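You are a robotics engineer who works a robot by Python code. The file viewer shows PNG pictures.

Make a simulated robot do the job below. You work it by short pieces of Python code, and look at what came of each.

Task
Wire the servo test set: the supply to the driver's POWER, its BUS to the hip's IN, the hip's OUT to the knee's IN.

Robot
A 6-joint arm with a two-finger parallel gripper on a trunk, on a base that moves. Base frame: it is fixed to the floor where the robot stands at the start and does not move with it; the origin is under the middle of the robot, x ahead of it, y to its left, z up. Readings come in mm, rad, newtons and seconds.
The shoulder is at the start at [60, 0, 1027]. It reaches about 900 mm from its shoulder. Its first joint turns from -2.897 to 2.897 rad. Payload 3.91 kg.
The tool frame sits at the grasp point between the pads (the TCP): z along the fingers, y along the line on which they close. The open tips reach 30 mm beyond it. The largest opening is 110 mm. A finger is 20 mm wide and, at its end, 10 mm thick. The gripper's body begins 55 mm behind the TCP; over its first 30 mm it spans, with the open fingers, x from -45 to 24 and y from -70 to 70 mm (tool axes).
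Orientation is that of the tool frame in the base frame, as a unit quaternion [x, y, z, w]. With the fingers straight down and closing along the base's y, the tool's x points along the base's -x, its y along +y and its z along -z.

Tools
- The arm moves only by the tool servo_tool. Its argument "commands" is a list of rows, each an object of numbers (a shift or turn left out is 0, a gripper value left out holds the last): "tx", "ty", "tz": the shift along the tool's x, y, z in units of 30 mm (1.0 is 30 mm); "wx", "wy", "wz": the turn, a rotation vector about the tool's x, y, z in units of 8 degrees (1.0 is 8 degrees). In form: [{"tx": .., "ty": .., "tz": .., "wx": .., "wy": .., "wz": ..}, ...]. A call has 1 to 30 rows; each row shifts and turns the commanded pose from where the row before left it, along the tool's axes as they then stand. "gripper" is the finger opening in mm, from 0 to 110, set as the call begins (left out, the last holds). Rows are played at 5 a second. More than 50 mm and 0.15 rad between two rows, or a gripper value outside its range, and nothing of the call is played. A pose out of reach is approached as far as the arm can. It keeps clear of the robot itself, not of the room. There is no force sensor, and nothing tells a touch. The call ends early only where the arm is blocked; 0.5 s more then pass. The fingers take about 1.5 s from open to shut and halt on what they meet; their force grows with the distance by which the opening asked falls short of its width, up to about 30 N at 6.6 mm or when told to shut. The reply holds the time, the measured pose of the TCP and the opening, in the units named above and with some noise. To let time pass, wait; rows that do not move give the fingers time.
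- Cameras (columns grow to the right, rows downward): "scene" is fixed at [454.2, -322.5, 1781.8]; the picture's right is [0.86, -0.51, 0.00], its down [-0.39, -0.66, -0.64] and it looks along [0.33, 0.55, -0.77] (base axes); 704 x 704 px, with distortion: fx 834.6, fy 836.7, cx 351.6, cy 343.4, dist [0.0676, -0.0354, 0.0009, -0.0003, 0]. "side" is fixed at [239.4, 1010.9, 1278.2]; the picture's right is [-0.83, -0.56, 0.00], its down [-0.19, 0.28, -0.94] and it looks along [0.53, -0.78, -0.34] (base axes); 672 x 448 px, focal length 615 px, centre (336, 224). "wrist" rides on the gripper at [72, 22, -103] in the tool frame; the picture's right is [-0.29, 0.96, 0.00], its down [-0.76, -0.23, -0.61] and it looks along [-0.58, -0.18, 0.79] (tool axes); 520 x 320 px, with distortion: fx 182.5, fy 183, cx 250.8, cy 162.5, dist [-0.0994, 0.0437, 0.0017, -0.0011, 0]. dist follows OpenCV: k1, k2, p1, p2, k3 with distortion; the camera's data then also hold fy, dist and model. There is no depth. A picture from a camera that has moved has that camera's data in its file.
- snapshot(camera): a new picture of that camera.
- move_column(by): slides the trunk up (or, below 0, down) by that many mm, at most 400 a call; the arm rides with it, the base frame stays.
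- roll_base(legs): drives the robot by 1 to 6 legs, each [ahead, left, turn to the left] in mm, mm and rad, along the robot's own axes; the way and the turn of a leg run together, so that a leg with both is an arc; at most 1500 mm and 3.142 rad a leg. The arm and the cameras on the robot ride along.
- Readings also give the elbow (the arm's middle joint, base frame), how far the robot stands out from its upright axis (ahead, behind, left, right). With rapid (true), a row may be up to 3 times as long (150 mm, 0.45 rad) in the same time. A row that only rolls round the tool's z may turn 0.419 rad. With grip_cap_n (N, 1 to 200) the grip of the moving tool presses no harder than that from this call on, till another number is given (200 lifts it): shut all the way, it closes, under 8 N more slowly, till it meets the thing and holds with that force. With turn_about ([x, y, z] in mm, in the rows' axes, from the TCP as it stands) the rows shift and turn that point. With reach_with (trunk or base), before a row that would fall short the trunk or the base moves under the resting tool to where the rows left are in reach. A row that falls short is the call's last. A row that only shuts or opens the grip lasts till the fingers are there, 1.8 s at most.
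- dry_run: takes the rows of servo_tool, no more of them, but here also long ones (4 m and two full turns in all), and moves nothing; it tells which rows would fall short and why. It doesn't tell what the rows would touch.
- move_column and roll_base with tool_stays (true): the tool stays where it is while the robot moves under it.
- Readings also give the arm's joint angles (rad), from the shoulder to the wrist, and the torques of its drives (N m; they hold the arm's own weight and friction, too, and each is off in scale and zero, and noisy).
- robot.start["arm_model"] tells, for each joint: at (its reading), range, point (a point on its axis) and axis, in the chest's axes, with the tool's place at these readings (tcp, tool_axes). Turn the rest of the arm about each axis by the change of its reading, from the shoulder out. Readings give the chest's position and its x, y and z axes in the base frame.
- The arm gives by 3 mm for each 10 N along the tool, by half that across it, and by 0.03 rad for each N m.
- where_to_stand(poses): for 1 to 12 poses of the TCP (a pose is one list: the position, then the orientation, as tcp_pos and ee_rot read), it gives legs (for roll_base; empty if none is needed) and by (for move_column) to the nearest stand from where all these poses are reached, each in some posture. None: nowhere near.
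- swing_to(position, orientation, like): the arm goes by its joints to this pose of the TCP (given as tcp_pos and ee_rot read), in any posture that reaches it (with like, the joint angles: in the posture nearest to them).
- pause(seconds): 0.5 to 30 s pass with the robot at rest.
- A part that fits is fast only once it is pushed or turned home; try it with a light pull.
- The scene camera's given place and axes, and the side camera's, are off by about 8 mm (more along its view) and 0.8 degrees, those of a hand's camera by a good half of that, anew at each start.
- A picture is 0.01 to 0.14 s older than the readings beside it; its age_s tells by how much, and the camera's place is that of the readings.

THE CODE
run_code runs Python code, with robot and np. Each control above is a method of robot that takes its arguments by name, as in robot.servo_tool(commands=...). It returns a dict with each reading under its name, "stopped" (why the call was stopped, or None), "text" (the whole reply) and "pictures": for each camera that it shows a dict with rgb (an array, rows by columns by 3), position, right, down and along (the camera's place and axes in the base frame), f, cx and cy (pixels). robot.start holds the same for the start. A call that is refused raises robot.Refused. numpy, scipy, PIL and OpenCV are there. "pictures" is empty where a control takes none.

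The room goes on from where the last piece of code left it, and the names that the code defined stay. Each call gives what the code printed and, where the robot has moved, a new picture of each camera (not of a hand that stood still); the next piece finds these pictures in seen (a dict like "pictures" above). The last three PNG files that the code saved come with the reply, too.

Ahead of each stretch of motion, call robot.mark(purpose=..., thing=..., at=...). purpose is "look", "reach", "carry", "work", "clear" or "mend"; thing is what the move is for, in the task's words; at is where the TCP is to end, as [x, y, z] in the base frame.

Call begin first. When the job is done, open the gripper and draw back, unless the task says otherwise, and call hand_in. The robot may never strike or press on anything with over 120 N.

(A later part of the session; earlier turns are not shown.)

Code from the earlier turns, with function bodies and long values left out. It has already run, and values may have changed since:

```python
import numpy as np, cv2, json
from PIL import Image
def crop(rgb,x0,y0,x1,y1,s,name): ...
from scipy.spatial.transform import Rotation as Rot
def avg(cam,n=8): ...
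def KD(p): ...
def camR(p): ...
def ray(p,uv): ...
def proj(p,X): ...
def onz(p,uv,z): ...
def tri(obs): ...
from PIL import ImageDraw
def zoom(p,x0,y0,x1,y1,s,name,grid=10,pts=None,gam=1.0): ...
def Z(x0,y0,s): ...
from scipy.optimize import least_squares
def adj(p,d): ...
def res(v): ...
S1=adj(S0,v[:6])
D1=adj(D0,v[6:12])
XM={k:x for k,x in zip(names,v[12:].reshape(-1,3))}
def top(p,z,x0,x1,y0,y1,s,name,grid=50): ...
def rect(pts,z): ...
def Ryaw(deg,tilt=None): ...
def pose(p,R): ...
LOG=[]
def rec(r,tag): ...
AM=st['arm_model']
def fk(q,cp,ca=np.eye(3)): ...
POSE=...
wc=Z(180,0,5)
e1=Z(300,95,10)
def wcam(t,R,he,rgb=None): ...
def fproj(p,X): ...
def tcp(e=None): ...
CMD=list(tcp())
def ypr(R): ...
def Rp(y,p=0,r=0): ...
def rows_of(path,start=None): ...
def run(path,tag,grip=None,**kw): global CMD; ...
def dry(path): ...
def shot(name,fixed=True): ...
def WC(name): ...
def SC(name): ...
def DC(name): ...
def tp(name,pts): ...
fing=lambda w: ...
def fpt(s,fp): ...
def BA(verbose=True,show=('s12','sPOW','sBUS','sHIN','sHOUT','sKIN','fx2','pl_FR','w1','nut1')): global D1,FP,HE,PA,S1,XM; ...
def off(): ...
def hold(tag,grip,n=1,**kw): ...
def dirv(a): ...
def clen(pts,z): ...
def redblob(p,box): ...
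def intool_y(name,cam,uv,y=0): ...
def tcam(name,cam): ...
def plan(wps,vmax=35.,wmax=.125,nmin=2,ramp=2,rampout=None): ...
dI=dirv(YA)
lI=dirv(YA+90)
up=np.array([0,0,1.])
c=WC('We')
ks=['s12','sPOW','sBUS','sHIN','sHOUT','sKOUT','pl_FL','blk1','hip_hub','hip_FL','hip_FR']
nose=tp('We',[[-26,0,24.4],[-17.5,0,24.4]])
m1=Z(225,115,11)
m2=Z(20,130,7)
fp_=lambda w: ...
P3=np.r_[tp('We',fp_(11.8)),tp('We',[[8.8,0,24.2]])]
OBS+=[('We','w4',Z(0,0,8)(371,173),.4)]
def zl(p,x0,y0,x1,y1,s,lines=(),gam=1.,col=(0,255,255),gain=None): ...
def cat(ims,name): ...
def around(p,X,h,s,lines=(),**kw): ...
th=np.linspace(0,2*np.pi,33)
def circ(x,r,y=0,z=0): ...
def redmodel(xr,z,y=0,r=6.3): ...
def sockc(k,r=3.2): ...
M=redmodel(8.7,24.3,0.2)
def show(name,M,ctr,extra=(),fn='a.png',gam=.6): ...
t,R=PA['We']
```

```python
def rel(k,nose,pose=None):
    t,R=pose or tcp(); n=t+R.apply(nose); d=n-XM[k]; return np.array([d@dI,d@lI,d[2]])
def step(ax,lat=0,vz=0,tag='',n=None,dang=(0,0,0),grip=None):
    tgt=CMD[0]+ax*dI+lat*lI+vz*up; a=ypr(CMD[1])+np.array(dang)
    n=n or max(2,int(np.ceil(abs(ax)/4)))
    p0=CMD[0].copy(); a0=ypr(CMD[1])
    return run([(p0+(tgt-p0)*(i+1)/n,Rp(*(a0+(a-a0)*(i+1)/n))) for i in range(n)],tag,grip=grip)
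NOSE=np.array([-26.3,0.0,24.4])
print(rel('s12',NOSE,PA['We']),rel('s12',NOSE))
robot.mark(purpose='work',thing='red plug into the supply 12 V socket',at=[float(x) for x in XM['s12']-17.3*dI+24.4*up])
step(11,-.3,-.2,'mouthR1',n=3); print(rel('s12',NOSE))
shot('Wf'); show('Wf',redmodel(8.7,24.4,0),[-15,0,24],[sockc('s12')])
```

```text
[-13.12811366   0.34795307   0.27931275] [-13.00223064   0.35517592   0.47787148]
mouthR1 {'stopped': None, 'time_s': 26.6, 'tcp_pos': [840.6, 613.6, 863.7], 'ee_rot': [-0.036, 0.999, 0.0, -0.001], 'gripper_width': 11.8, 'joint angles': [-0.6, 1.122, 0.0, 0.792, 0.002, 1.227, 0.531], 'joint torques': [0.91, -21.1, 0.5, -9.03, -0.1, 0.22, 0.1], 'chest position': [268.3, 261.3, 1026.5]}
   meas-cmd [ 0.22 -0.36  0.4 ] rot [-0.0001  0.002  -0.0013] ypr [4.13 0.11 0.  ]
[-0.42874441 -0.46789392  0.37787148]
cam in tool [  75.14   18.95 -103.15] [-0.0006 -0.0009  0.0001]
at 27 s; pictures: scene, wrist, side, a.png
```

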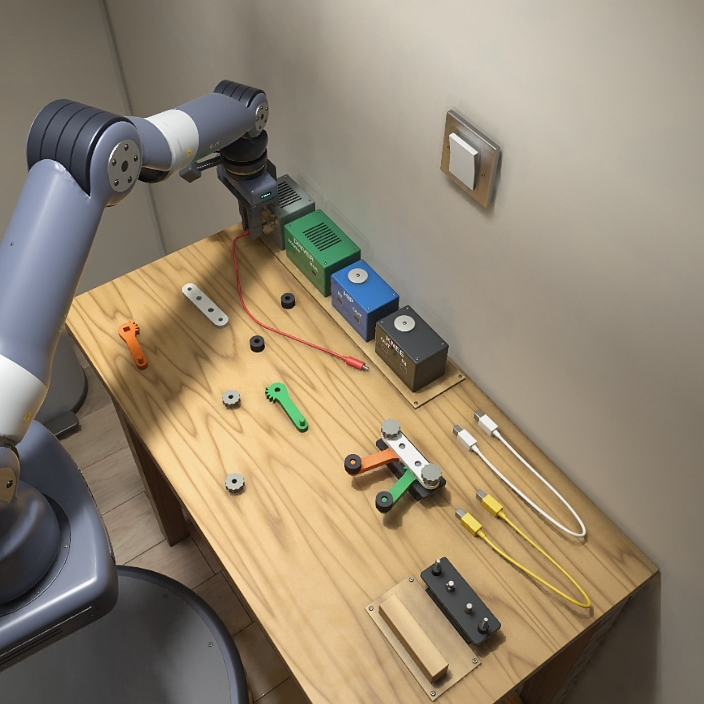

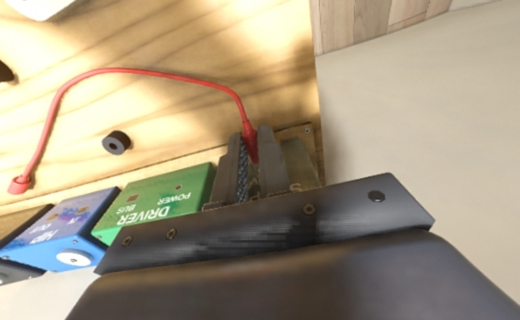

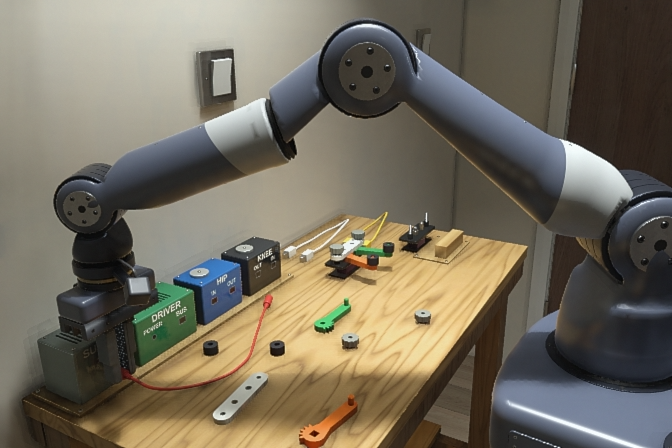

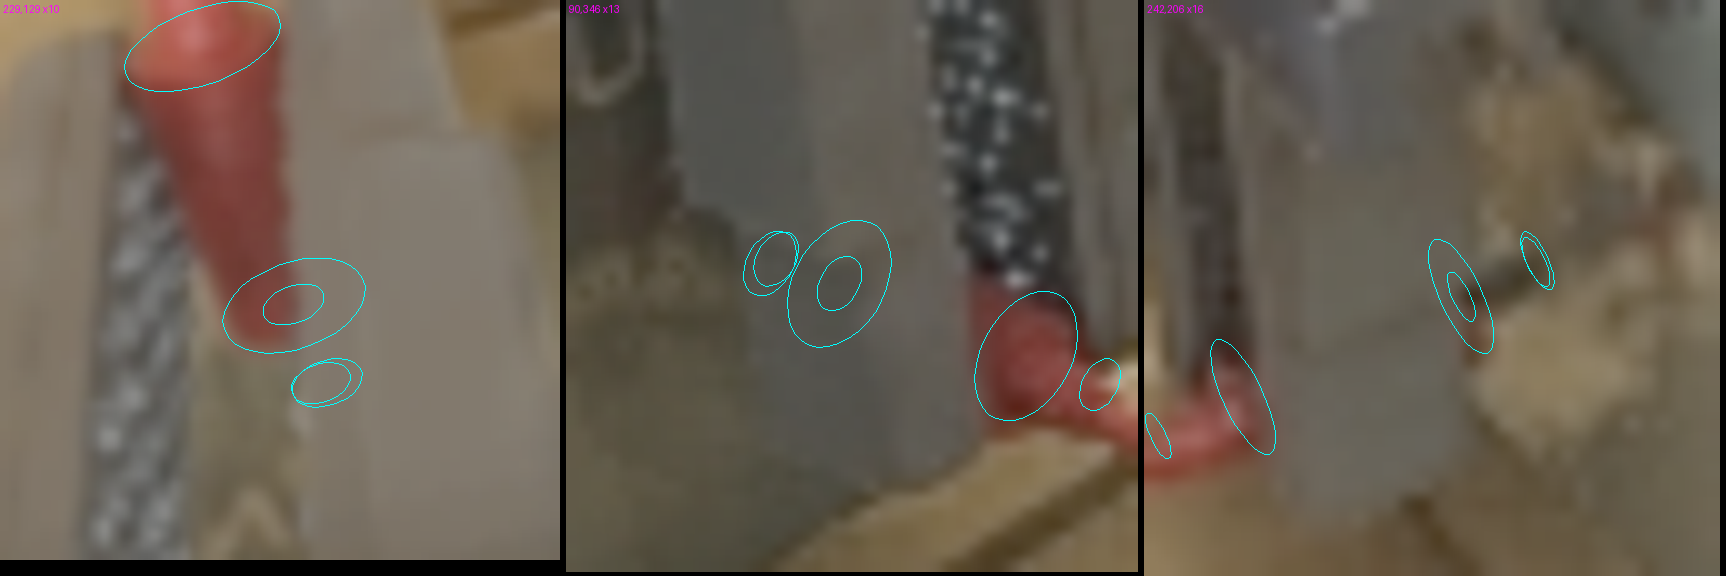

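```python
def gray(p): 
    if '_g' not in p: p['_g']=p['rgb'].astype(np.float32).mean(2)
    return p['_g']
def patch(c,X,e1,e2,h1,h2,res=.4):
    a=np.arange(-h1,h1+1e-6,res); b=np.arange(-h2,h2+1e-6,res); A,B=np.meshgrid(a,b)
    uv=fproj(c,X+A.reshape(-1,1)*e1+B.reshape(-1,1)*e2).reshape(*A.shape,2).astype(np.float32)
    H,W=c['rgb'].shape[:2]; ok=uv[...,0].min()>=0 and uv[...,0].max()<W-1 and uv[...,1].min()>=0 and uv[...,1].max()<H-1
    return cv2.remap(gray(c),uv[...,0],uv[...,1],cv2.INTER_CUBIC),ok
def match(cr,cc,X,e1,e2,h1,h2,srch=4,res=.4):
    T,o1=patch(cr,X,e1,e2,h1,h2,res); I,o2=patch(cc,X,e1,e2,h1+srch,h2+srch,res)
    if not(o1 and o2): return None,0
    hp=lambda a:a-cv2.GaussianBlur(a,(0,0),3/res)
    I=hp(I); Tb,_=patch(cr,X,e1,e2,h1+srch,h2+srch,res); k=int(round(srch/res)); T=hp(Tb)[k:-k,k:-k]
    C=cv2.matchTemplate(I,T,cv2.TM_CCOEFF_NORMED); j,i=np.unravel_index(C.argmax(),C.shape)
    if not(0<i<C.shape[1]-1 and 0<j<C.shape[0]-1): return None,0
    N=C[j-1:j+2,i-1:i+2].astype(float); g=np.array([N[1,2]-N[1,0],N[2,1]-N[0,1]])/2
    Hs=np.array([[N[1,2]-2*N[1,1]+N[1,0],(N[2,2]-N[2,0]-N[0,2]+N[0,0])/4],[0,N[2,1]-2*N[1,1]+N[0,1]]]); Hs[1,0]=Hs[0,1]
    d=(np.array([i,j])-np.linalg.solve(Hs,g)-k)*res
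    return fproj(cc,X+d[0]*e1+d[1]*e2)[0],float(C.max())
def onface(c,uv):
    o,v=ray(c,uv); p0=np.mean([XM[k] for k in('sPOW','sBUS','sHIN','sHOUT')],0); return o+v*((p0-o)@dI)/(v@dI)
def solvepose(name,obs,sp=(1.,.002),prior=None):
    t0,Rr=prior or POSE[name]; X=np.array([o[0] for o in obs]); U=np.array([o[1] for o in obs])
    f=lambda v:np.r_[((fproj(wcam(t0+v[:3],Rot.from_rotvec(v[3:])*Rr,HE),X)-U)/.2).ravel(),v[:3]/sp[0],v[3:]/sp[1]]
    s=least_squares(f,np.zeros(6),loss='soft_l1',x_scale='jac'); v=s.x; PA[name]=(t0+v[:3],Rot.from_rotvec(v[3:])*Rr)
    print(name,'vis-read',v.round(4),'res px',(s.fun[:-6].reshape(-1,2)*.2).round(2).tolist()); return PA[name]
ce=WC('We')
FEAT=[(XM['sPOW'],lI,up,6,6),(XM['sBUS'],lI,up,8,6),(onface(ce,m2(1125,533)),lI,up,18,5),(onface(ce,m2(800,598)),lI,up,12,5),(onface(ce,m2(228,722)),lI,up,12,5),(onface(ce,m2(258,782)),lI,up,12,5),
(XM['blk1'],dI,lI,6,6),(XM['pl_FL'],dI,lI,5,5),(XM['hip_hub'],dI,lI,5,5),(XM['hip_FL'],dI,lI,4,4)]
def track(name,ref,feat,thr=.75,**kw):
    PA.pop(name,None); cr=WC(ref); cc=WC(name); obs=[]; sc=[]
    for f in feat:
        uv,s=match(cr,cc,*f); sc.append(round(s,2))
        if s>thr: obs.append((f[0],uv))
    print('scores',sc); return solvepose(name,obs,**kw)
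ps=track('Wf','We',FEAT); print('rel',rel('s12',NOSE,ps))
for e in LOG: 
    p,R=fk(e['joint angles'],e['chest position'],e['chest axes']); print(e['tag'],(p-e['tcp_pos']).round(2),(Rot.from_matrix(R)*Rot.from_quat(e['ee_rot']).inv()).as_rotvec().round(4))
```

```text
scores [0.96, 0.96, 0.94, 0.88, 0.95, 0.93, 0.99, 0.73, 0, 0.9]
Wf vis-read [-0.2805  0.1118 -1.3507 -0.     -0.      0.0001] res px [[0.07, -0.01], [0.07, 0.13], [-0.05, -0.04], [0.04, -0.01], [-0.07, 0.14], [0.14, -0.03], [-0.05, 0.01], [-0.13, -0.23]]
rel [-0.69950609 -0.33407056 -0.97192698]
roll [-1.26 -0.35  0.28] [ 0.0009  0.001  -0.0009]
preR1 [0.25 0.22 1.74] [-0.0003 -0.0003  0.0013]
downR1 [ 0.11 -0.24 -0.69] [-0.0013  0.0006  0.0002]
gripR1 [ 0.52 -0.82 -0.44] [-0.0007 -0.0019  0.0002]
liftR1 [-0.59 -0.78  0.51] [-0.0011  0.0025  0.0005]
carryR1 [-0.58  0.25  0.21] [ 0.0012 -0.0019 -0.0007]
carryR1 [-0.94  0.21  1.26] [ 0.0005 -0.0009  0.0003]
mouthR1 [-1.25  0.42  0.8 ] [ 0.0005 -0.0009 -0.0006]
at 27 s; pictures: none, as the robot has not moved
```

```python
def seq(steps,tag,grip=None):
    p0=CMD[0].copy(); return run([(p0+a*dI+l*lI+z*up,CMD[1]) for a,l,z in steps],tag,grip=grip)
seq([(0.3,.3,.8),(2.5,.3,.8),(5,.3,.8)],'in1R1')
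shot('Wg'); ps=track('Wg','We',FEAT); print('rel',rel('s12',NOSE,ps))
show('Wg',redmodel(8.7,24.4,0),[-15,0,24],[sockc('s12')])
```

```text
in1R1 {'stopped': None, 'time_s': 27.4, 'tcp_pos': [843.2, 612.2, 862.7], 'ee_rot': [-0.035, 0.999, 0.0, -0.005], 'gripper_width': 11.8, 'joint angles': [-0.597, 1.136, 0.0, 0.764, 0.005, 1.248, 0.525], 'joint torques': [3.02, -23.15, -0.05, -12.85, -0.33, -1.0, 0.07], 'chest position': [268.3, 261.3, 1026.5]}
   meas-cmd [-2.15 -2.42 -1.4 ] rot [-0.0004  0.01   -0.0033] ypr [4.01 0.57 0.02]
cam in tool [  73.05   22.63 -104.67] [ 0.0005  0.0015 -0.0034]
scores [0.95, 0.96, 0.95, 0.91, 0, 0, 0.99, 0.87, 0.94, 0.81]
Wg vis-read [ 0.2364  1.9434 -0.005  -0.0011  0.      0.0018] res px [[0.11, -0.02], [0.04, 0.1], [-0.02, -0.06], [-0.1, 0.06], [-0.05, -0.01], [-0.01, -0.05], [-0.08, 0.07], [0.17, -0.08]]
rel [ 2.24093683 -0.15787593 -0.83894655]
at 27 s; pictures: scene, wrist, side, a.png
```

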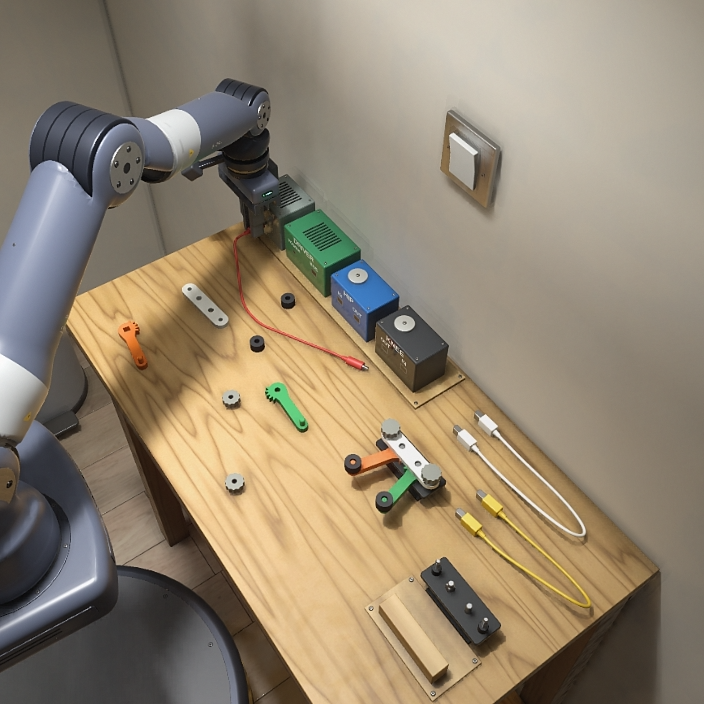

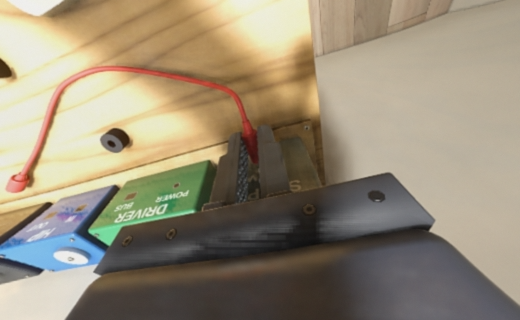

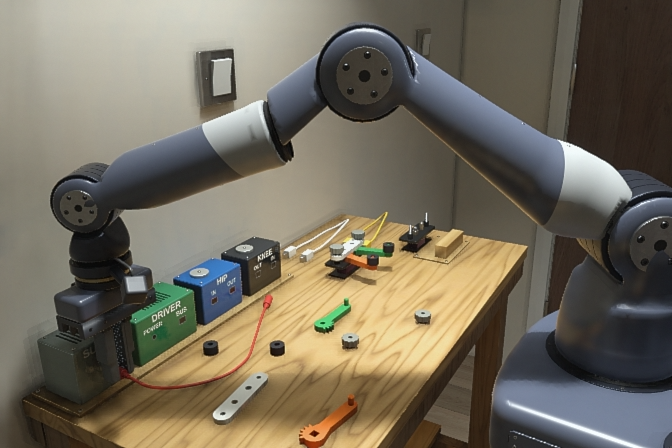

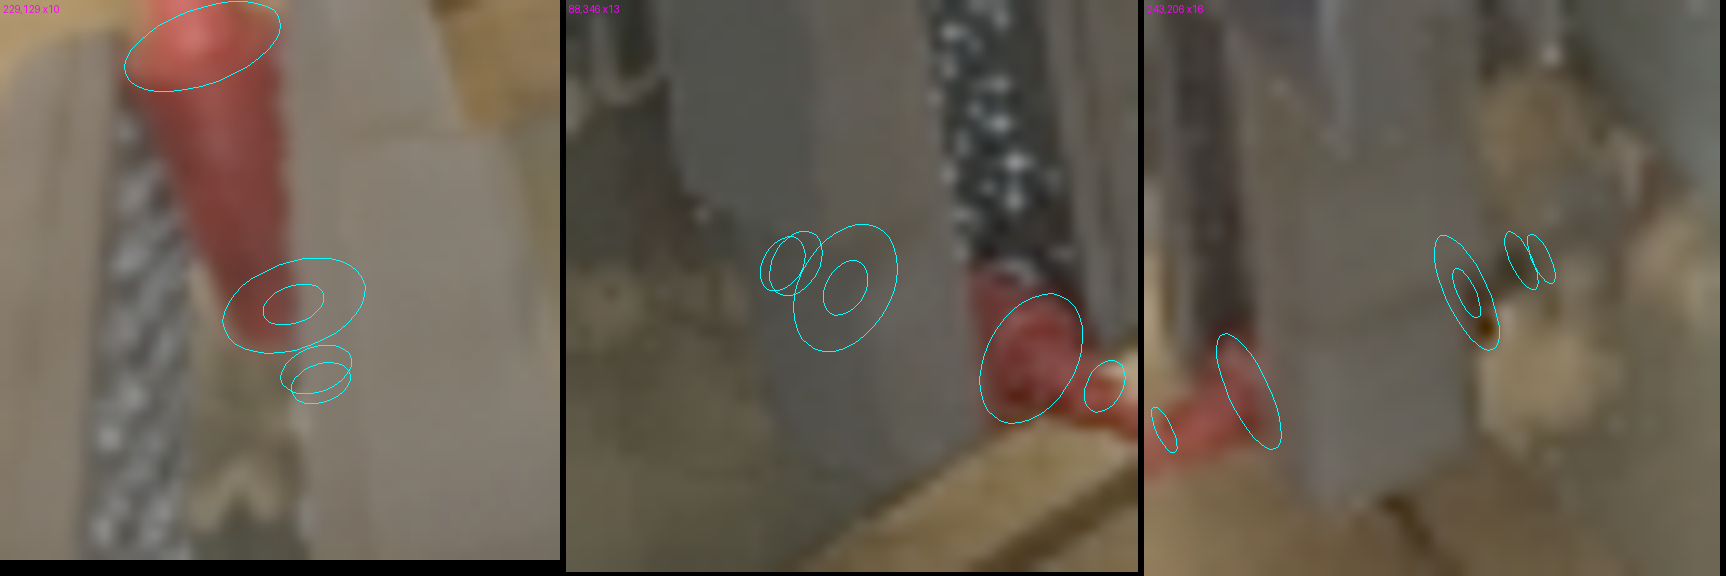

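```python
def jac(q,X_tool,ca=np.eye(3)):
    R=np.eye(3);t=np.zeros(3);L=[]
    for i in range(7):
        ax=np.array(AM['axis'][i]); 
        if np.linalg.norm(ax)<.5: L.append(None); continue
        ax=ax/np.linalg.norm(ax); p=np.array(AM['point'][i]); L.append((R@ax,R@p+t))
        Ri=Rot.from_rotvec(ax*(q[i]-AM['at'][i])).as_matrix(); t=t+R@(p-Ri@p); R=R@Ri
    X=R@(np.array(AM['tcp'])+np.array(AM['tool_axes']).T@X_tool)+t
    return np.array([np.zeros(3) if l is None else np.cross(l[0],X-l[1])/1000 for l in L])
def force(e,e0):
    J=jac(e['joint angles'],NOSE); dt=np.array(e['joint torques'])-e0['joint torques']; w=1/np.array([.4,.7,9,.6,.15,.15,9])
    f=np.linalg.lstsq(J*w[:,None],dt*w,rcond=None)[0]; return np.array([f@dI,f@lI,f[2]]).round(1)
E0=[e for e in LOG if e['tag']=='mouthR1'][0]
print('force on socket',force(LOG[-1],E0))
seq([(2,0,0),(4,0,0)],'in2R1'); print('force',force(LOG[-1],E0))
shot('Wh'); ps=track('Wh','We',FEAT); print('rel',rel('s12',NOSE,ps))
show('Wh',redmodel(8.7,24.4,0),[-15,0,24],[sockc('s12')])
```

```text
force on socket [5.8 0.7 2.5]
in2R1 {'stopped': None, 'time_s': 28.0, 'tcp_pos': [844.6, 612.7, 862.8], 'ee_rot': [-0.036, 0.999, -0.002, -0.007], 'gripper_width': 11.8, 'joint angles': [-0.593, 1.147, 0.0, 0.744, 0.007, 1.262, 0.524], 'joint torques': [4.55, -23.44, 0.4, -12.91, -0.64, -2.05, 0.1], 'chest position': [267.7, 261.2, 1026.6]}
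   meas-cmd [-4.74 -2.22 -1.3 ] rot [-0.0045  0.0138 -0.0013] ypr [ 4.13  0.81 -0.2 ]
force [10.7  1.1  0.6]
cam in tool [  72.28   21.69 -104.46] [-0.0013 -0.0004  0.0002]
scores [0.95, 0.97, 0.96, 0.93, 0, 0, 0.99, 0.9, 0.89, 0.84]
Wh vis-read [ 1.1255  1.684  -0.1525  0.0003 -0.0002 -0.0001] res px [[0.16, -0.01], [-0.04, 0.06], [-0.04, -0.01], [0.01, -0.03], [-0.01, -0.06], [-0.02, 0.07], [0.19, 0.13], [-0.16, -0.12]]
rel [ 4.44606475 -0.14570216 -0.98665147]
at 28 s; pictures: scene, wrist, side, a.png
```

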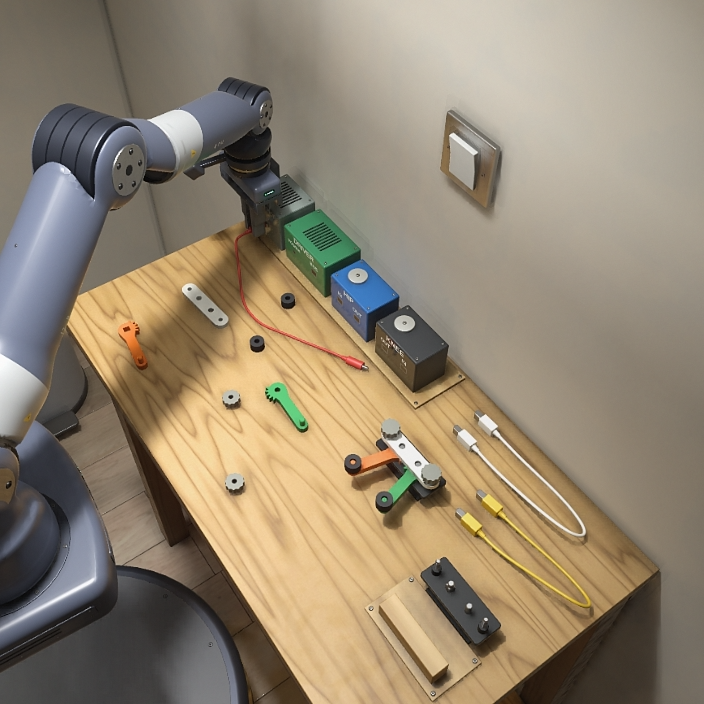

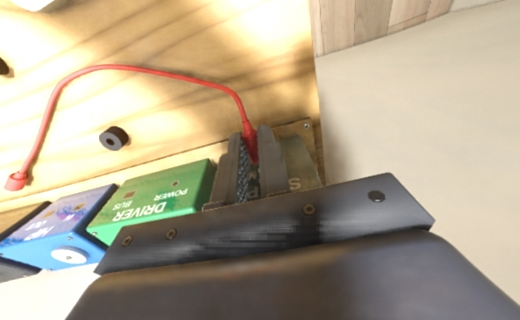

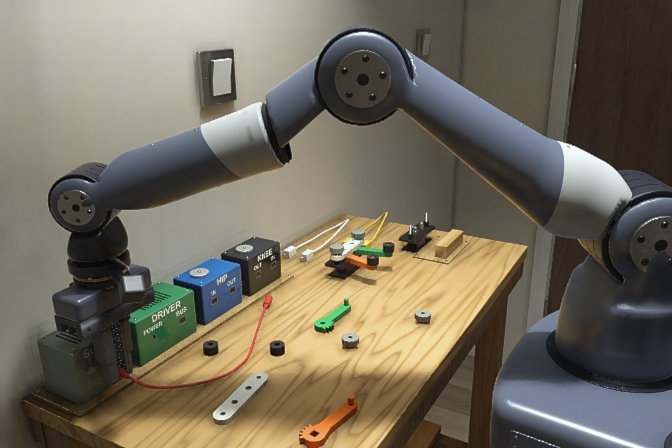

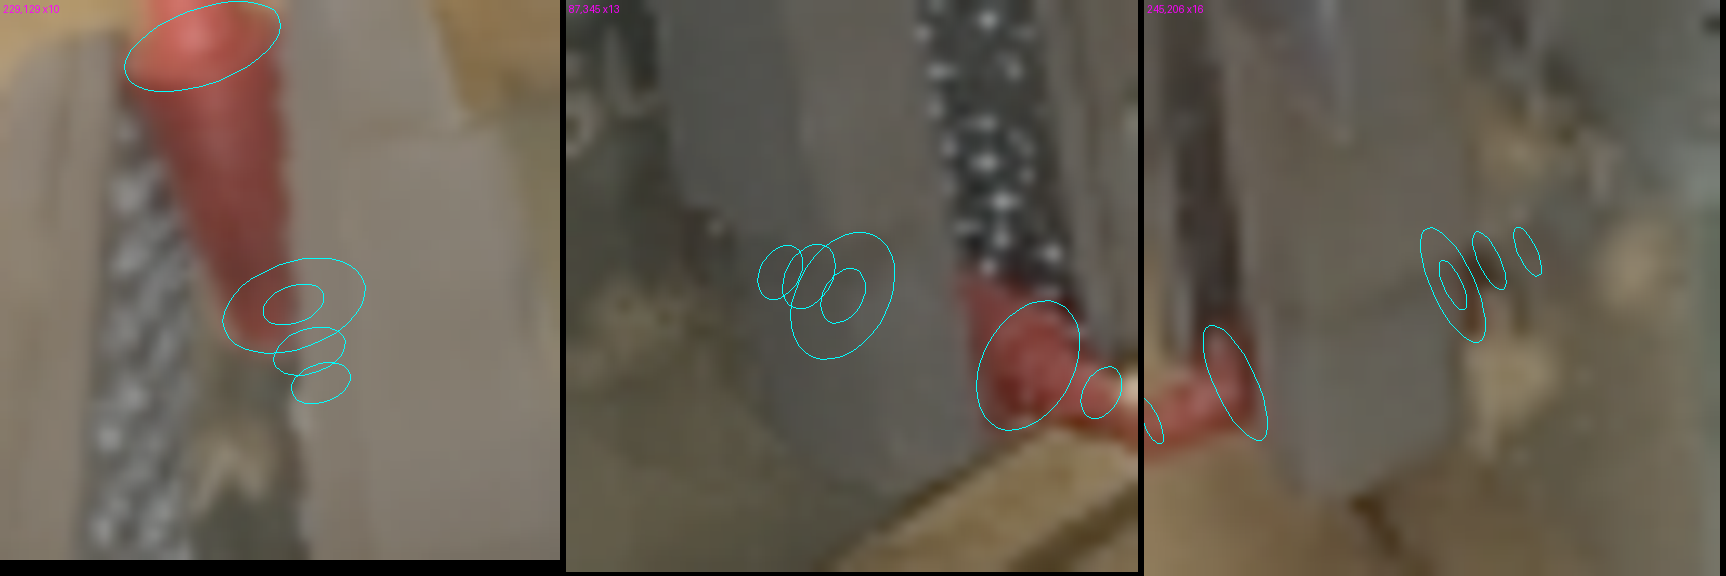

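```python
seq([(2.5,0,-.2),(5,0,-.4),(7.5,0,-.5)],'in3R1'); print('force',force(LOG[-1],E0))
shot('Wi'); ps=track('Wi','We',FEAT); print('rel',rel('s12',NOSE,ps))
show('Wi',redmodel(8.7,24.4,0),[-15,0,24],[sockc('s12')])
```

```text
in3R1 {'stopped': None, 'time_s': 28.9, 'tcp_pos': [850.7, 614.5, 864.8], 'ee_rot': [-0.035, 0.999, -0.002, -0.01], 'gripper_width': 11.8, 'joint angles': [-0.59, 1.166, 0.0, 0.705, 0.009, 1.288, 0.518], 'joint torques': [5.45, -22.36, 0.38, -15.57, -1.0, -4.1, 0.08], 'chest position': [265.8, 261.3, 1026.7]}
   meas-cmd [-6.12 -0.96  1.2 ] rot [-0.0047  0.0198 -0.0033] ypr [ 4.01  1.15 -0.19]
force [19.6  4.4 -3.1]
cam in tool [  74.68   19.39 -102.68] [-0.0011 -0.001  -0.0014]
scores [0.95, 0.93, 0.95, 0.88, 0.94, 0.89, 0.98, 0.82, 0, 0]
Wi vis-read [-0.0997  0.2299 -1.9398 -0.0001  0.0002  0.001 ] res px [[0.13, -0.08], [0.2, 0.05], [-0.14, -0.06], [-0.09, 0.0], [-0.06, 0.12], [0.08, -0.07], [-0.06, 0.02], [-0.0, 0.02]]
rel [ 9.17415374 -0.18462907 -0.93932456]
at 29 s; pictures: scene, wrist, side, a.png
```

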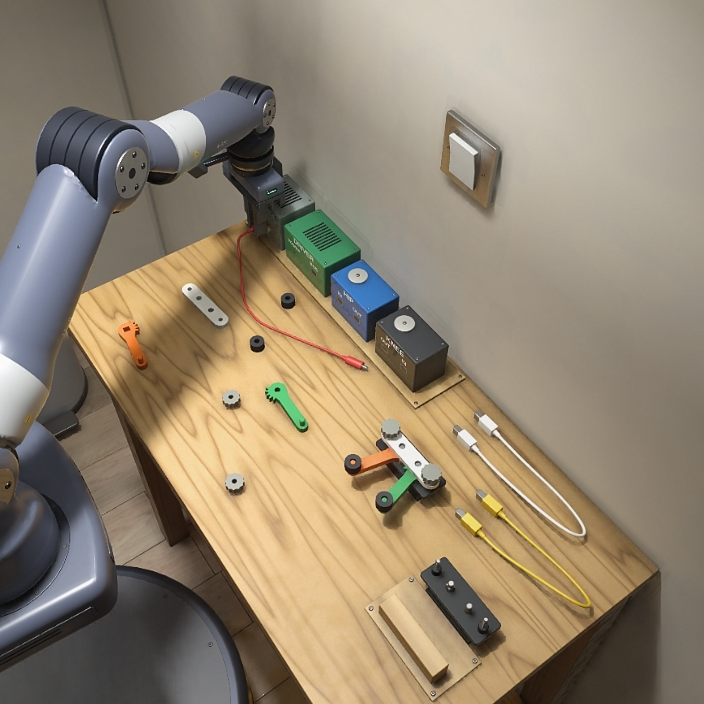

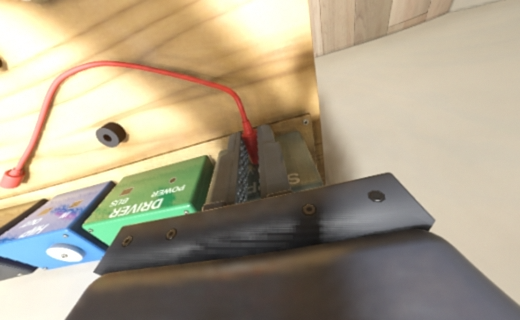

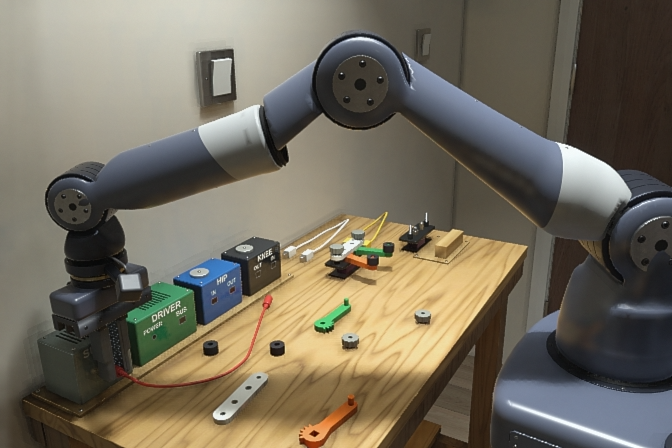

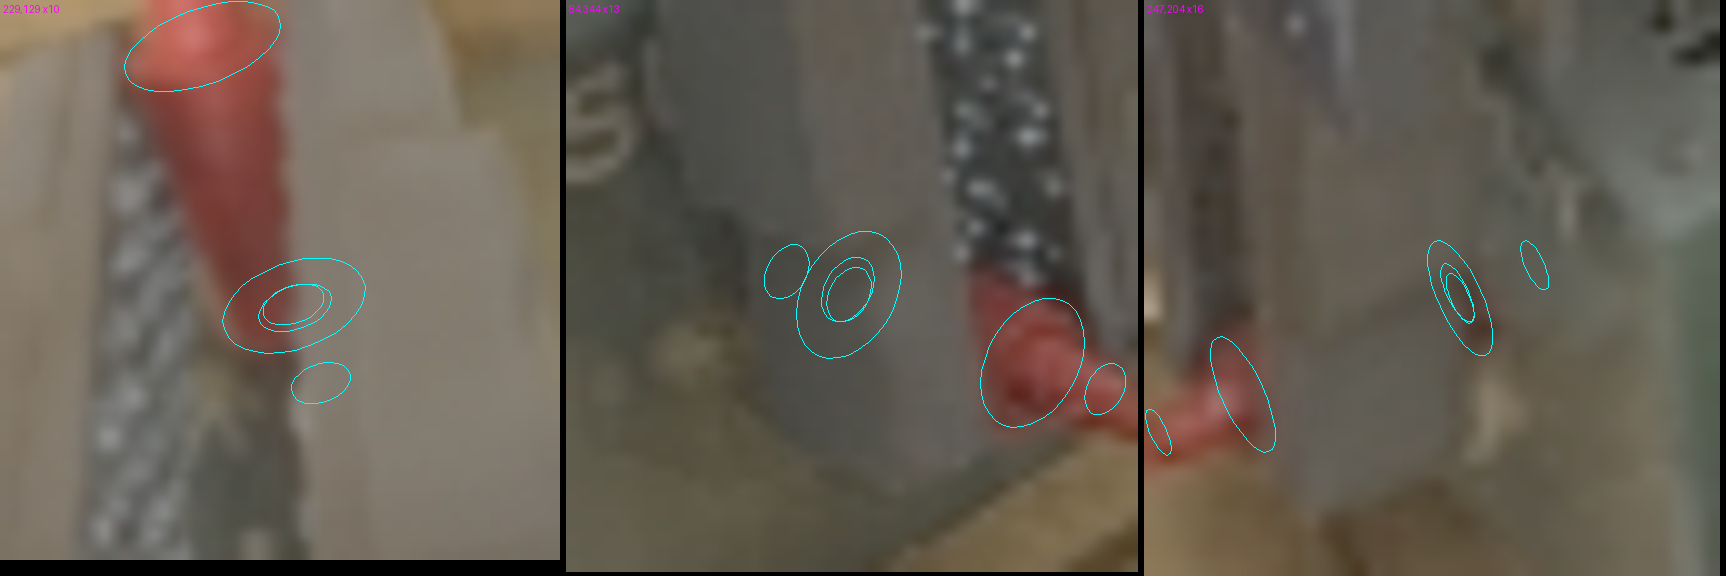

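```python
seq([(1.5,-.2,0),(3,-.4,0)],'in4R1'); print('force',force(LOG[-1],E0))
shot('Wj'); ps=track('Wj','We',FEAT); print('rel',rel('s12',NOSE,ps))
show('Wj',redmodel(8.7,24.4,0),[-15,0,24],[sockc('s12')])
```

```text
in4R1 {'stopped': None, 'time_s': 29.4, 'tcp_pos': [851.0, 614.6, 864.9], 'ee_rot': [-0.035, 0.999, -0.002, -0.014], 'gripper_width': 11.8, 'joint angles': [-0.588, 1.176, 0.0, 0.686, 0.01, 1.307, 0.517], 'joint torques': [6.56, -22.24, 0.4, -18.63, -1.41, -6.72, 0.05], 'chest position': [265.8, 260.7, 1027.0]}
   meas-cmd [-8.84 -0.69  1.3 ] rot [-0.005   0.0278 -0.0033] ypr [ 4.01  1.61 -0.17]
force [30.7  8.4 -6.5]
cam in tool [  73.34   20.27 -102.54] [ 0.0029 -0.0005 -0.0024]
scores [0.95, 0.93, 0.94, 0.91, 0.93, 0.89, 0.99, 0.83, 0.86, 0]
Wj vis-read [-0.3225  0.3479 -1.569  -0.0021  0.0007  0.0013] res px [[0.1, -0.13], [0.04, 0.11], [-0.11, -0.1], [-0.06, -0.04], [-0.28, 0.15], [0.11, -0.14], [-0.05, 0.0], [-0.01, 0.04], [0.23, 0.11]]
rel [ 9.05085024 -0.00549027 -0.69017207]
at 29 s; pictures: scene, wrist, side, a.png
```

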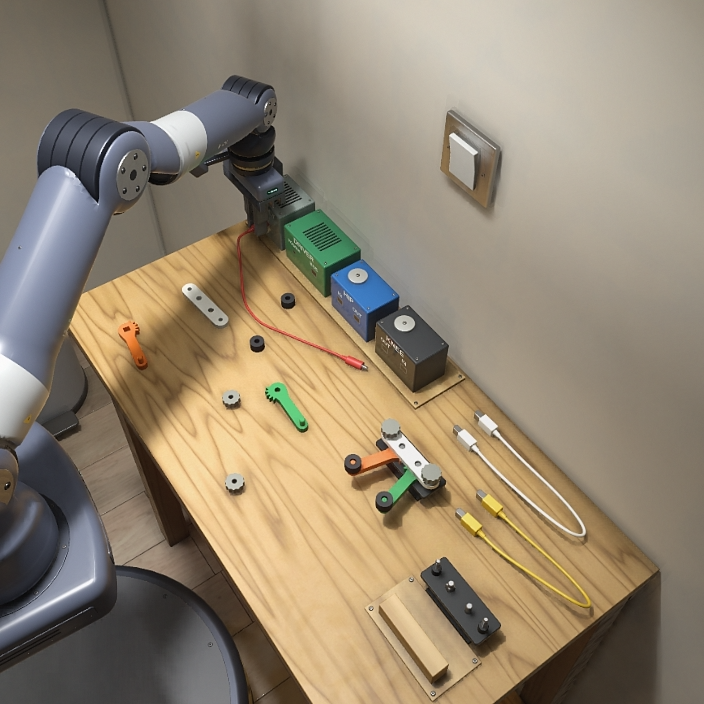

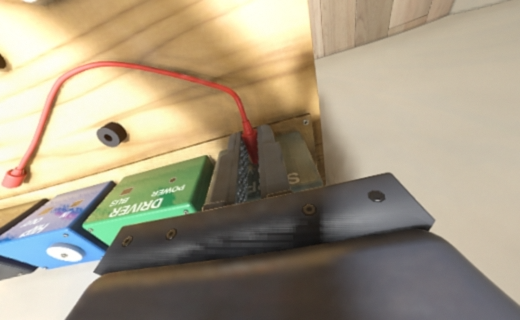

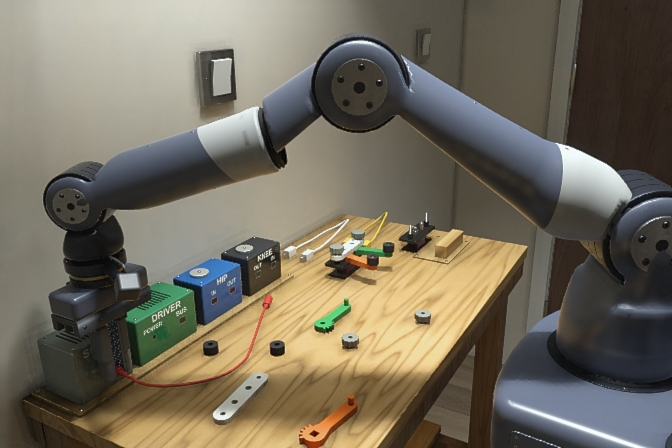

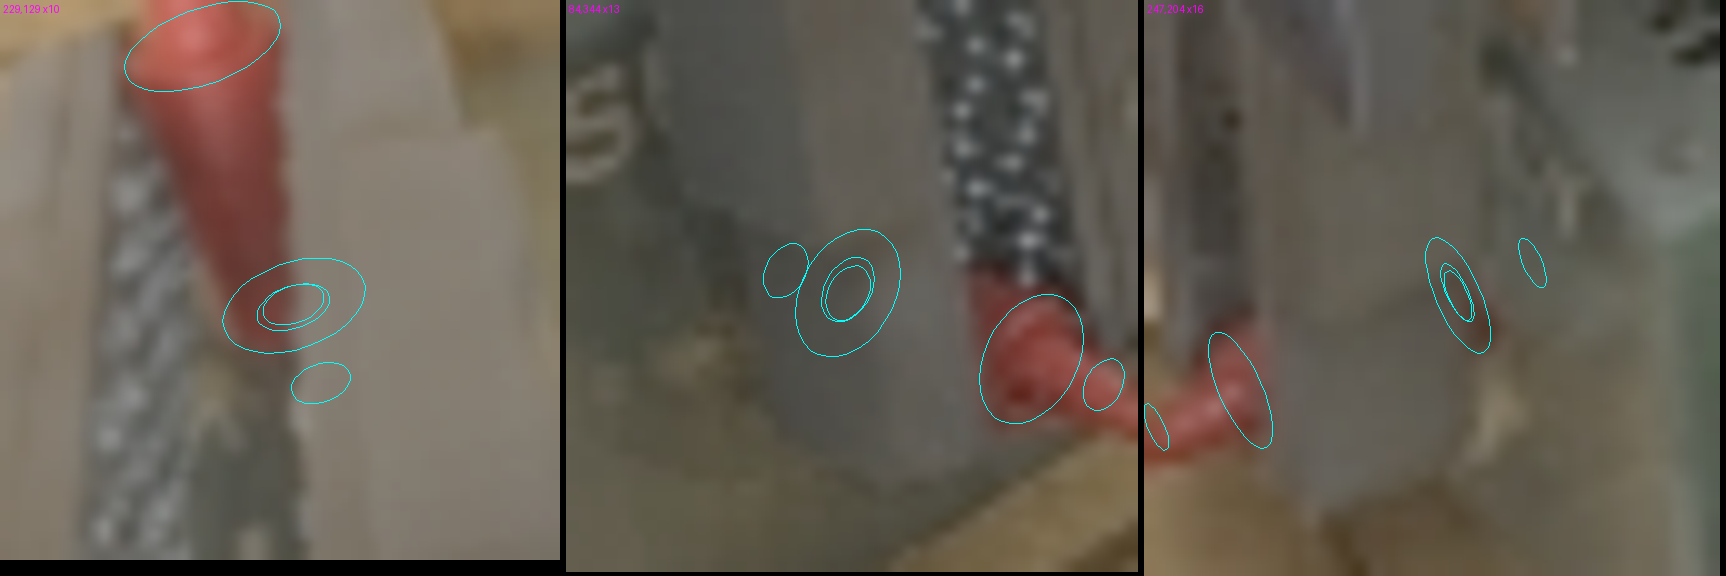

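```python
seq([(-3.5,0,-.1),(-7,0,-.3),(-8.5,0,-.3)],'easeR1'); f=force(LOG[-1],E0); print('force',f)
if f[0]>-2:
    d=-(f[0]+3)*.3; seq([(d,0,0),(d,0,0)],'pullR1'); print('force',force(LOG[-1],E0))
shot('Wk'); ps=track('Wk','We',FEAT); print('rel',rel('s12',NOSE,ps))
show('Wk',redmodel(8.7,24.4,0),[-15,0,24],[sockc('s12')])
```

```text
easeR1 {'stopped': None, 'time_s': 30.2, 'tcp_pos': [850.4, 614.4, 864.6], 'ee_rot': [-0.036, 0.999, 0.0, -0.005], 'gripper_width': 11.8, 'joint angles': [-0.592, 1.155, 0.0, 0.726, 0.005, 1.269, 0.52], 'joint torques': [1.53, -20.96, 0.38, -10.57, -0.4, -1.5, 0.1], 'chest position': [268.7, 260.7, 1025.3]}
   meas-cmd [-0.96 -0.26  1.3 ] rot [-0.0004  0.01   -0.0013] ypr [4.13 0.57 0.02]
force [ 7.2  2.7 -2.7]
pullR1 {'stopped': None, 'time_s': 30.9, 'tcp_pos': [850.2, 614.4, 864.4], 'ee_rot': [-0.036, 0.999, -0.001, -0.001], 'gripper_width': 11.8, 'joint angles': [-0.593, 1.148, 0.0, 0.738, 0.002, 1.255, 0.525], 'joint torques': [-0.52, -21.33, 0.42, -8.48, 0.11, -0.02, 0.09], 'chest position': [268.1, 259.0, 1026.2]}
   meas-cmd [ 1.89 -0.04  1.1 ] rot [-0.0021  0.0019 -0.0013] ypr [ 4.13  0.12 -0.11]
force [-0.1  1.9 -0.5]
cam in tool [  74.27   21.09 -102.29] [-0.0012  0.0016  0.0001]
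scores [0.94, 0.96, 0.95, 0.93, 0.94, 0.94, 0.98, 0.83, 0, 0]
Wk vis-read [-0.2782  0.2117 -1.8429  0.0005  0.0002 -0.0012] res px [[0.1, -0.03], [0.02, 0.09], [-0.03, -0.01], [-0.01, 0.01], [-0.09, 0.03], [0.09, -0.1], [-0.05, -0.06], [-0.02, 0.03]]
rel [ 8.93548648 -0.20822842 -0.77202728]
at 31 s; pictures: scene, wrist, side, a.png
```

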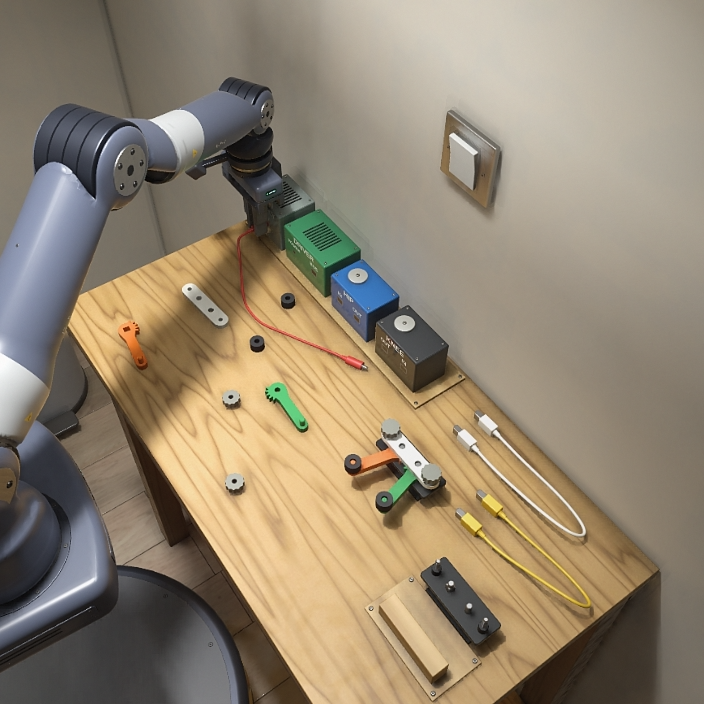

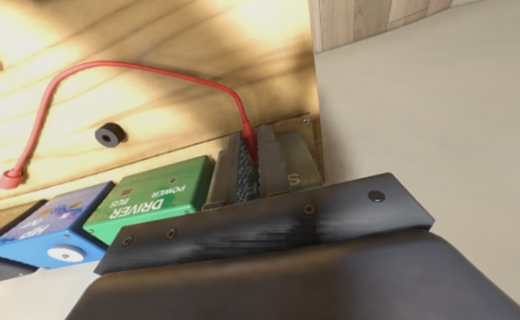

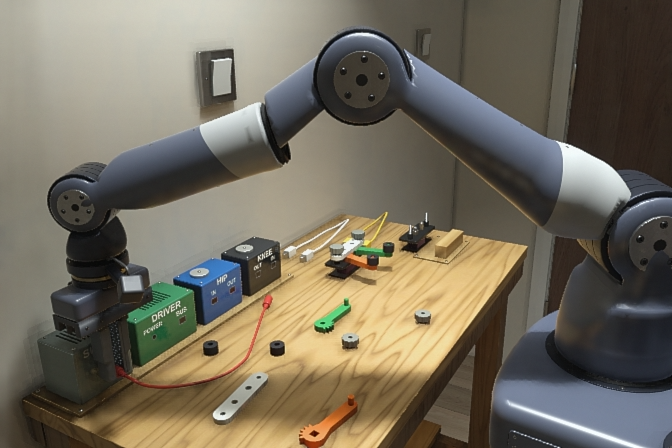

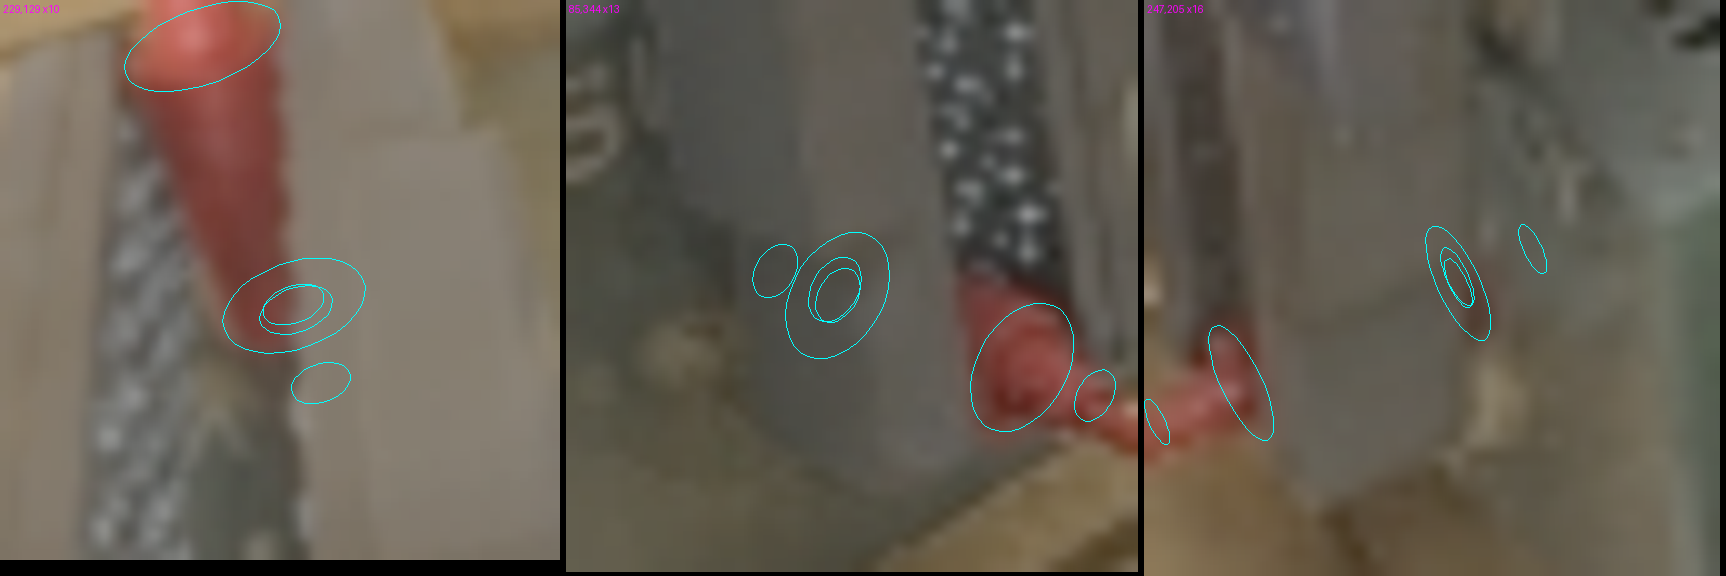

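```python
seq([(-1.5,0,0),(-1.5,0,0)],'pull2R1'); print('force',force(LOG[-1],E0))
shot('Wl'); ps=track('Wl','We',FEAT); print('rel',rel('s12',NOSE,ps))
top(SC('Wl'),806.5,700,900,230,430,5,'a.png',grid=20)
```

```text
pull2R1 {'stopped': None, 'time_s': 31.3, 'tcp_pos': [848.7, 614.8, 863.2], 'ee_rot': [-0.036, 0.999, 0.001, 0.001], 'gripper_width': 11.8, 'joint angles': [-0.593, 1.143, 0.0, 0.749, 0.0, 1.246, 0.525], 'joint torques': [-2.07, -21.6, 0.14, -7.4, 0.43, 1.22, 0.13], 'chest position': [268.4, 259.0, 1026.2]}
   meas-cmd [ 1.89  0.47 -0.1 ] rot [ 0.0021 -0.0019 -0.0013] ypr [ 4.13 -0.12  0.11]
force [-5.9  0.9  1.8]
cam in tool [  72.51   20.49 -103.41] [ 0.0028  0.0012 -0.0001]
scores [0.96, 0.96, 0.94, 0.89, 0.9, 0.91, 0.99, 0.84, 0.93, 0.78]
Wl vis-read [ 0.977  -0.23   -0.5516 -0.0015 -0.0004 -0.001 ] res px [[0.11, -0.02], [0.0, 0.14], [0.01, -0.04], [0.04, 0.0], [-0.09, 0.06], [0.0, -0.04], [0.01, -0.02], [-0.08, 0.05], [0.23, 0.1], [-0.2, -0.35]]
rel [ 8.80036812 -0.185023   -0.55999578]
at 31 s; pictures: scene, wrist, side, a.png
```

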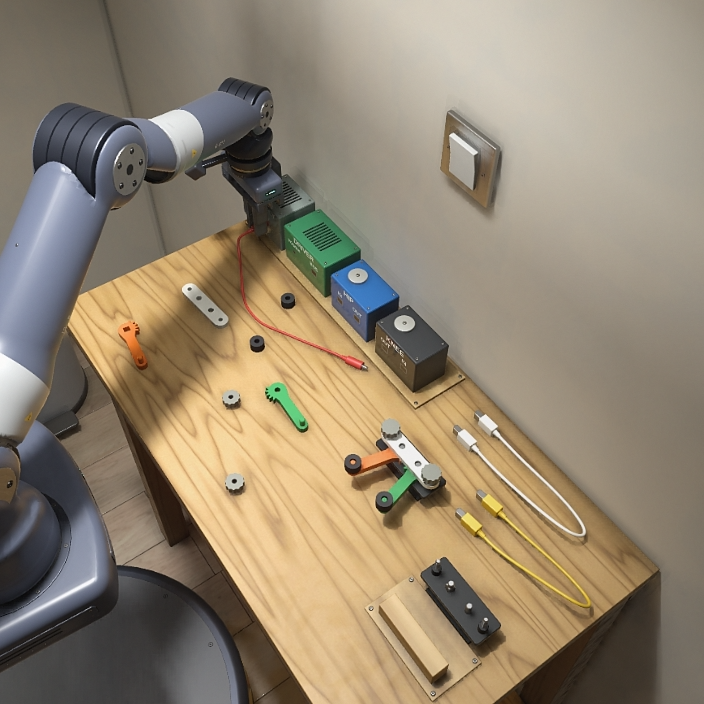

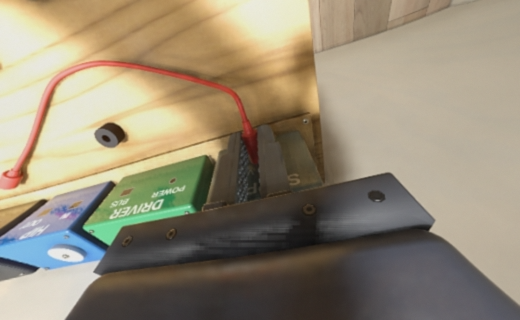

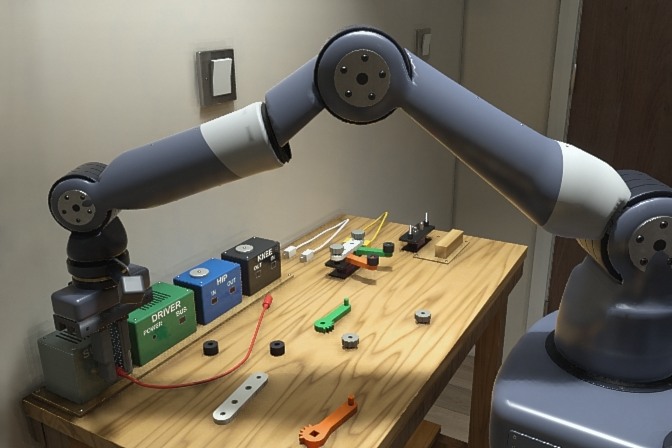

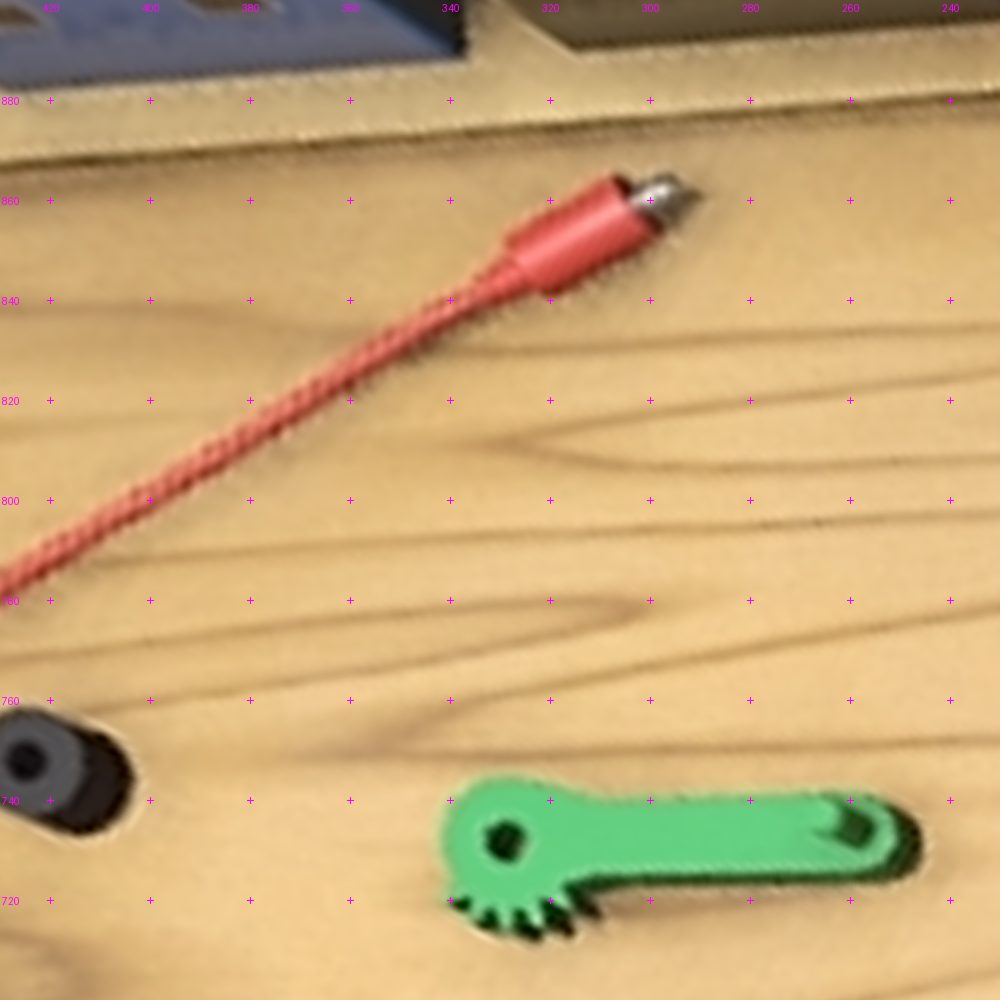

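```python
cT=wcam(np.zeros(3),Rot.identity(),HE)
def onx(c,uv,x):
    o,v=ray(c,uv); return o+v*(x-o[0])/v[0]
for q in [(335,122),(465,283),(567,272),(640,355),(700,425),(800,500),(900,590),(998,688)]: print((onx(cT,e1(*q),9.7)-[0,55,0]).round(1))
for q in [wc(990,862),wc(1125,825),wc(1228,915)]: print('carriage',(onx(cT,q,12)-[0,55,0]).round(1))
SEAT={'s12':rel('s12',NOSE,PA['Wk'])}
def redW(c,yaw,z):
    d=dirv(yaw); l=dirv(yaw+90); c=np.r_[c[:2],z]
    return [c+d*(-m[:,:1])+l*m[:,1:2]+up*m[:,2:3] for m in redmodel(13,0)]
ZT=800.8
c2=np.array([853.3,313.2]); y2=-62.5
M=redW(c2,y2,ZT+6.3); X=np.r_[c2,807]
cat([around(WC('Wl'),X,30,9,M),around(DC('Wl'),X,14,20,M),around(SC('Wl'),X,20,14,M)],'a.png')
cat([around(WC('We'),X,30,9,M),around(DC('We'),X,14,20,M),around(SC('We'),X,20,14,M)],'b.png')
```

```text
[ 9.7 10.8 28.9]
[9.7 9.4 2.6]
[ 9.7 15.   1. ]
[ 9.7 14.4 -9.5]
[  9.7  13.9 -17.2]
[  9.7  14.9 -25.1]
[  9.7  15.2 -33.1]
[  9.7  15.1 -40.5]
carriage [ 12.    3.3 -44.7]
carriage [ 12.   14.6 -43.9]
carriage [ 12.   15.  -54.6]
at 31 s; pictures: a.png, b.png
```

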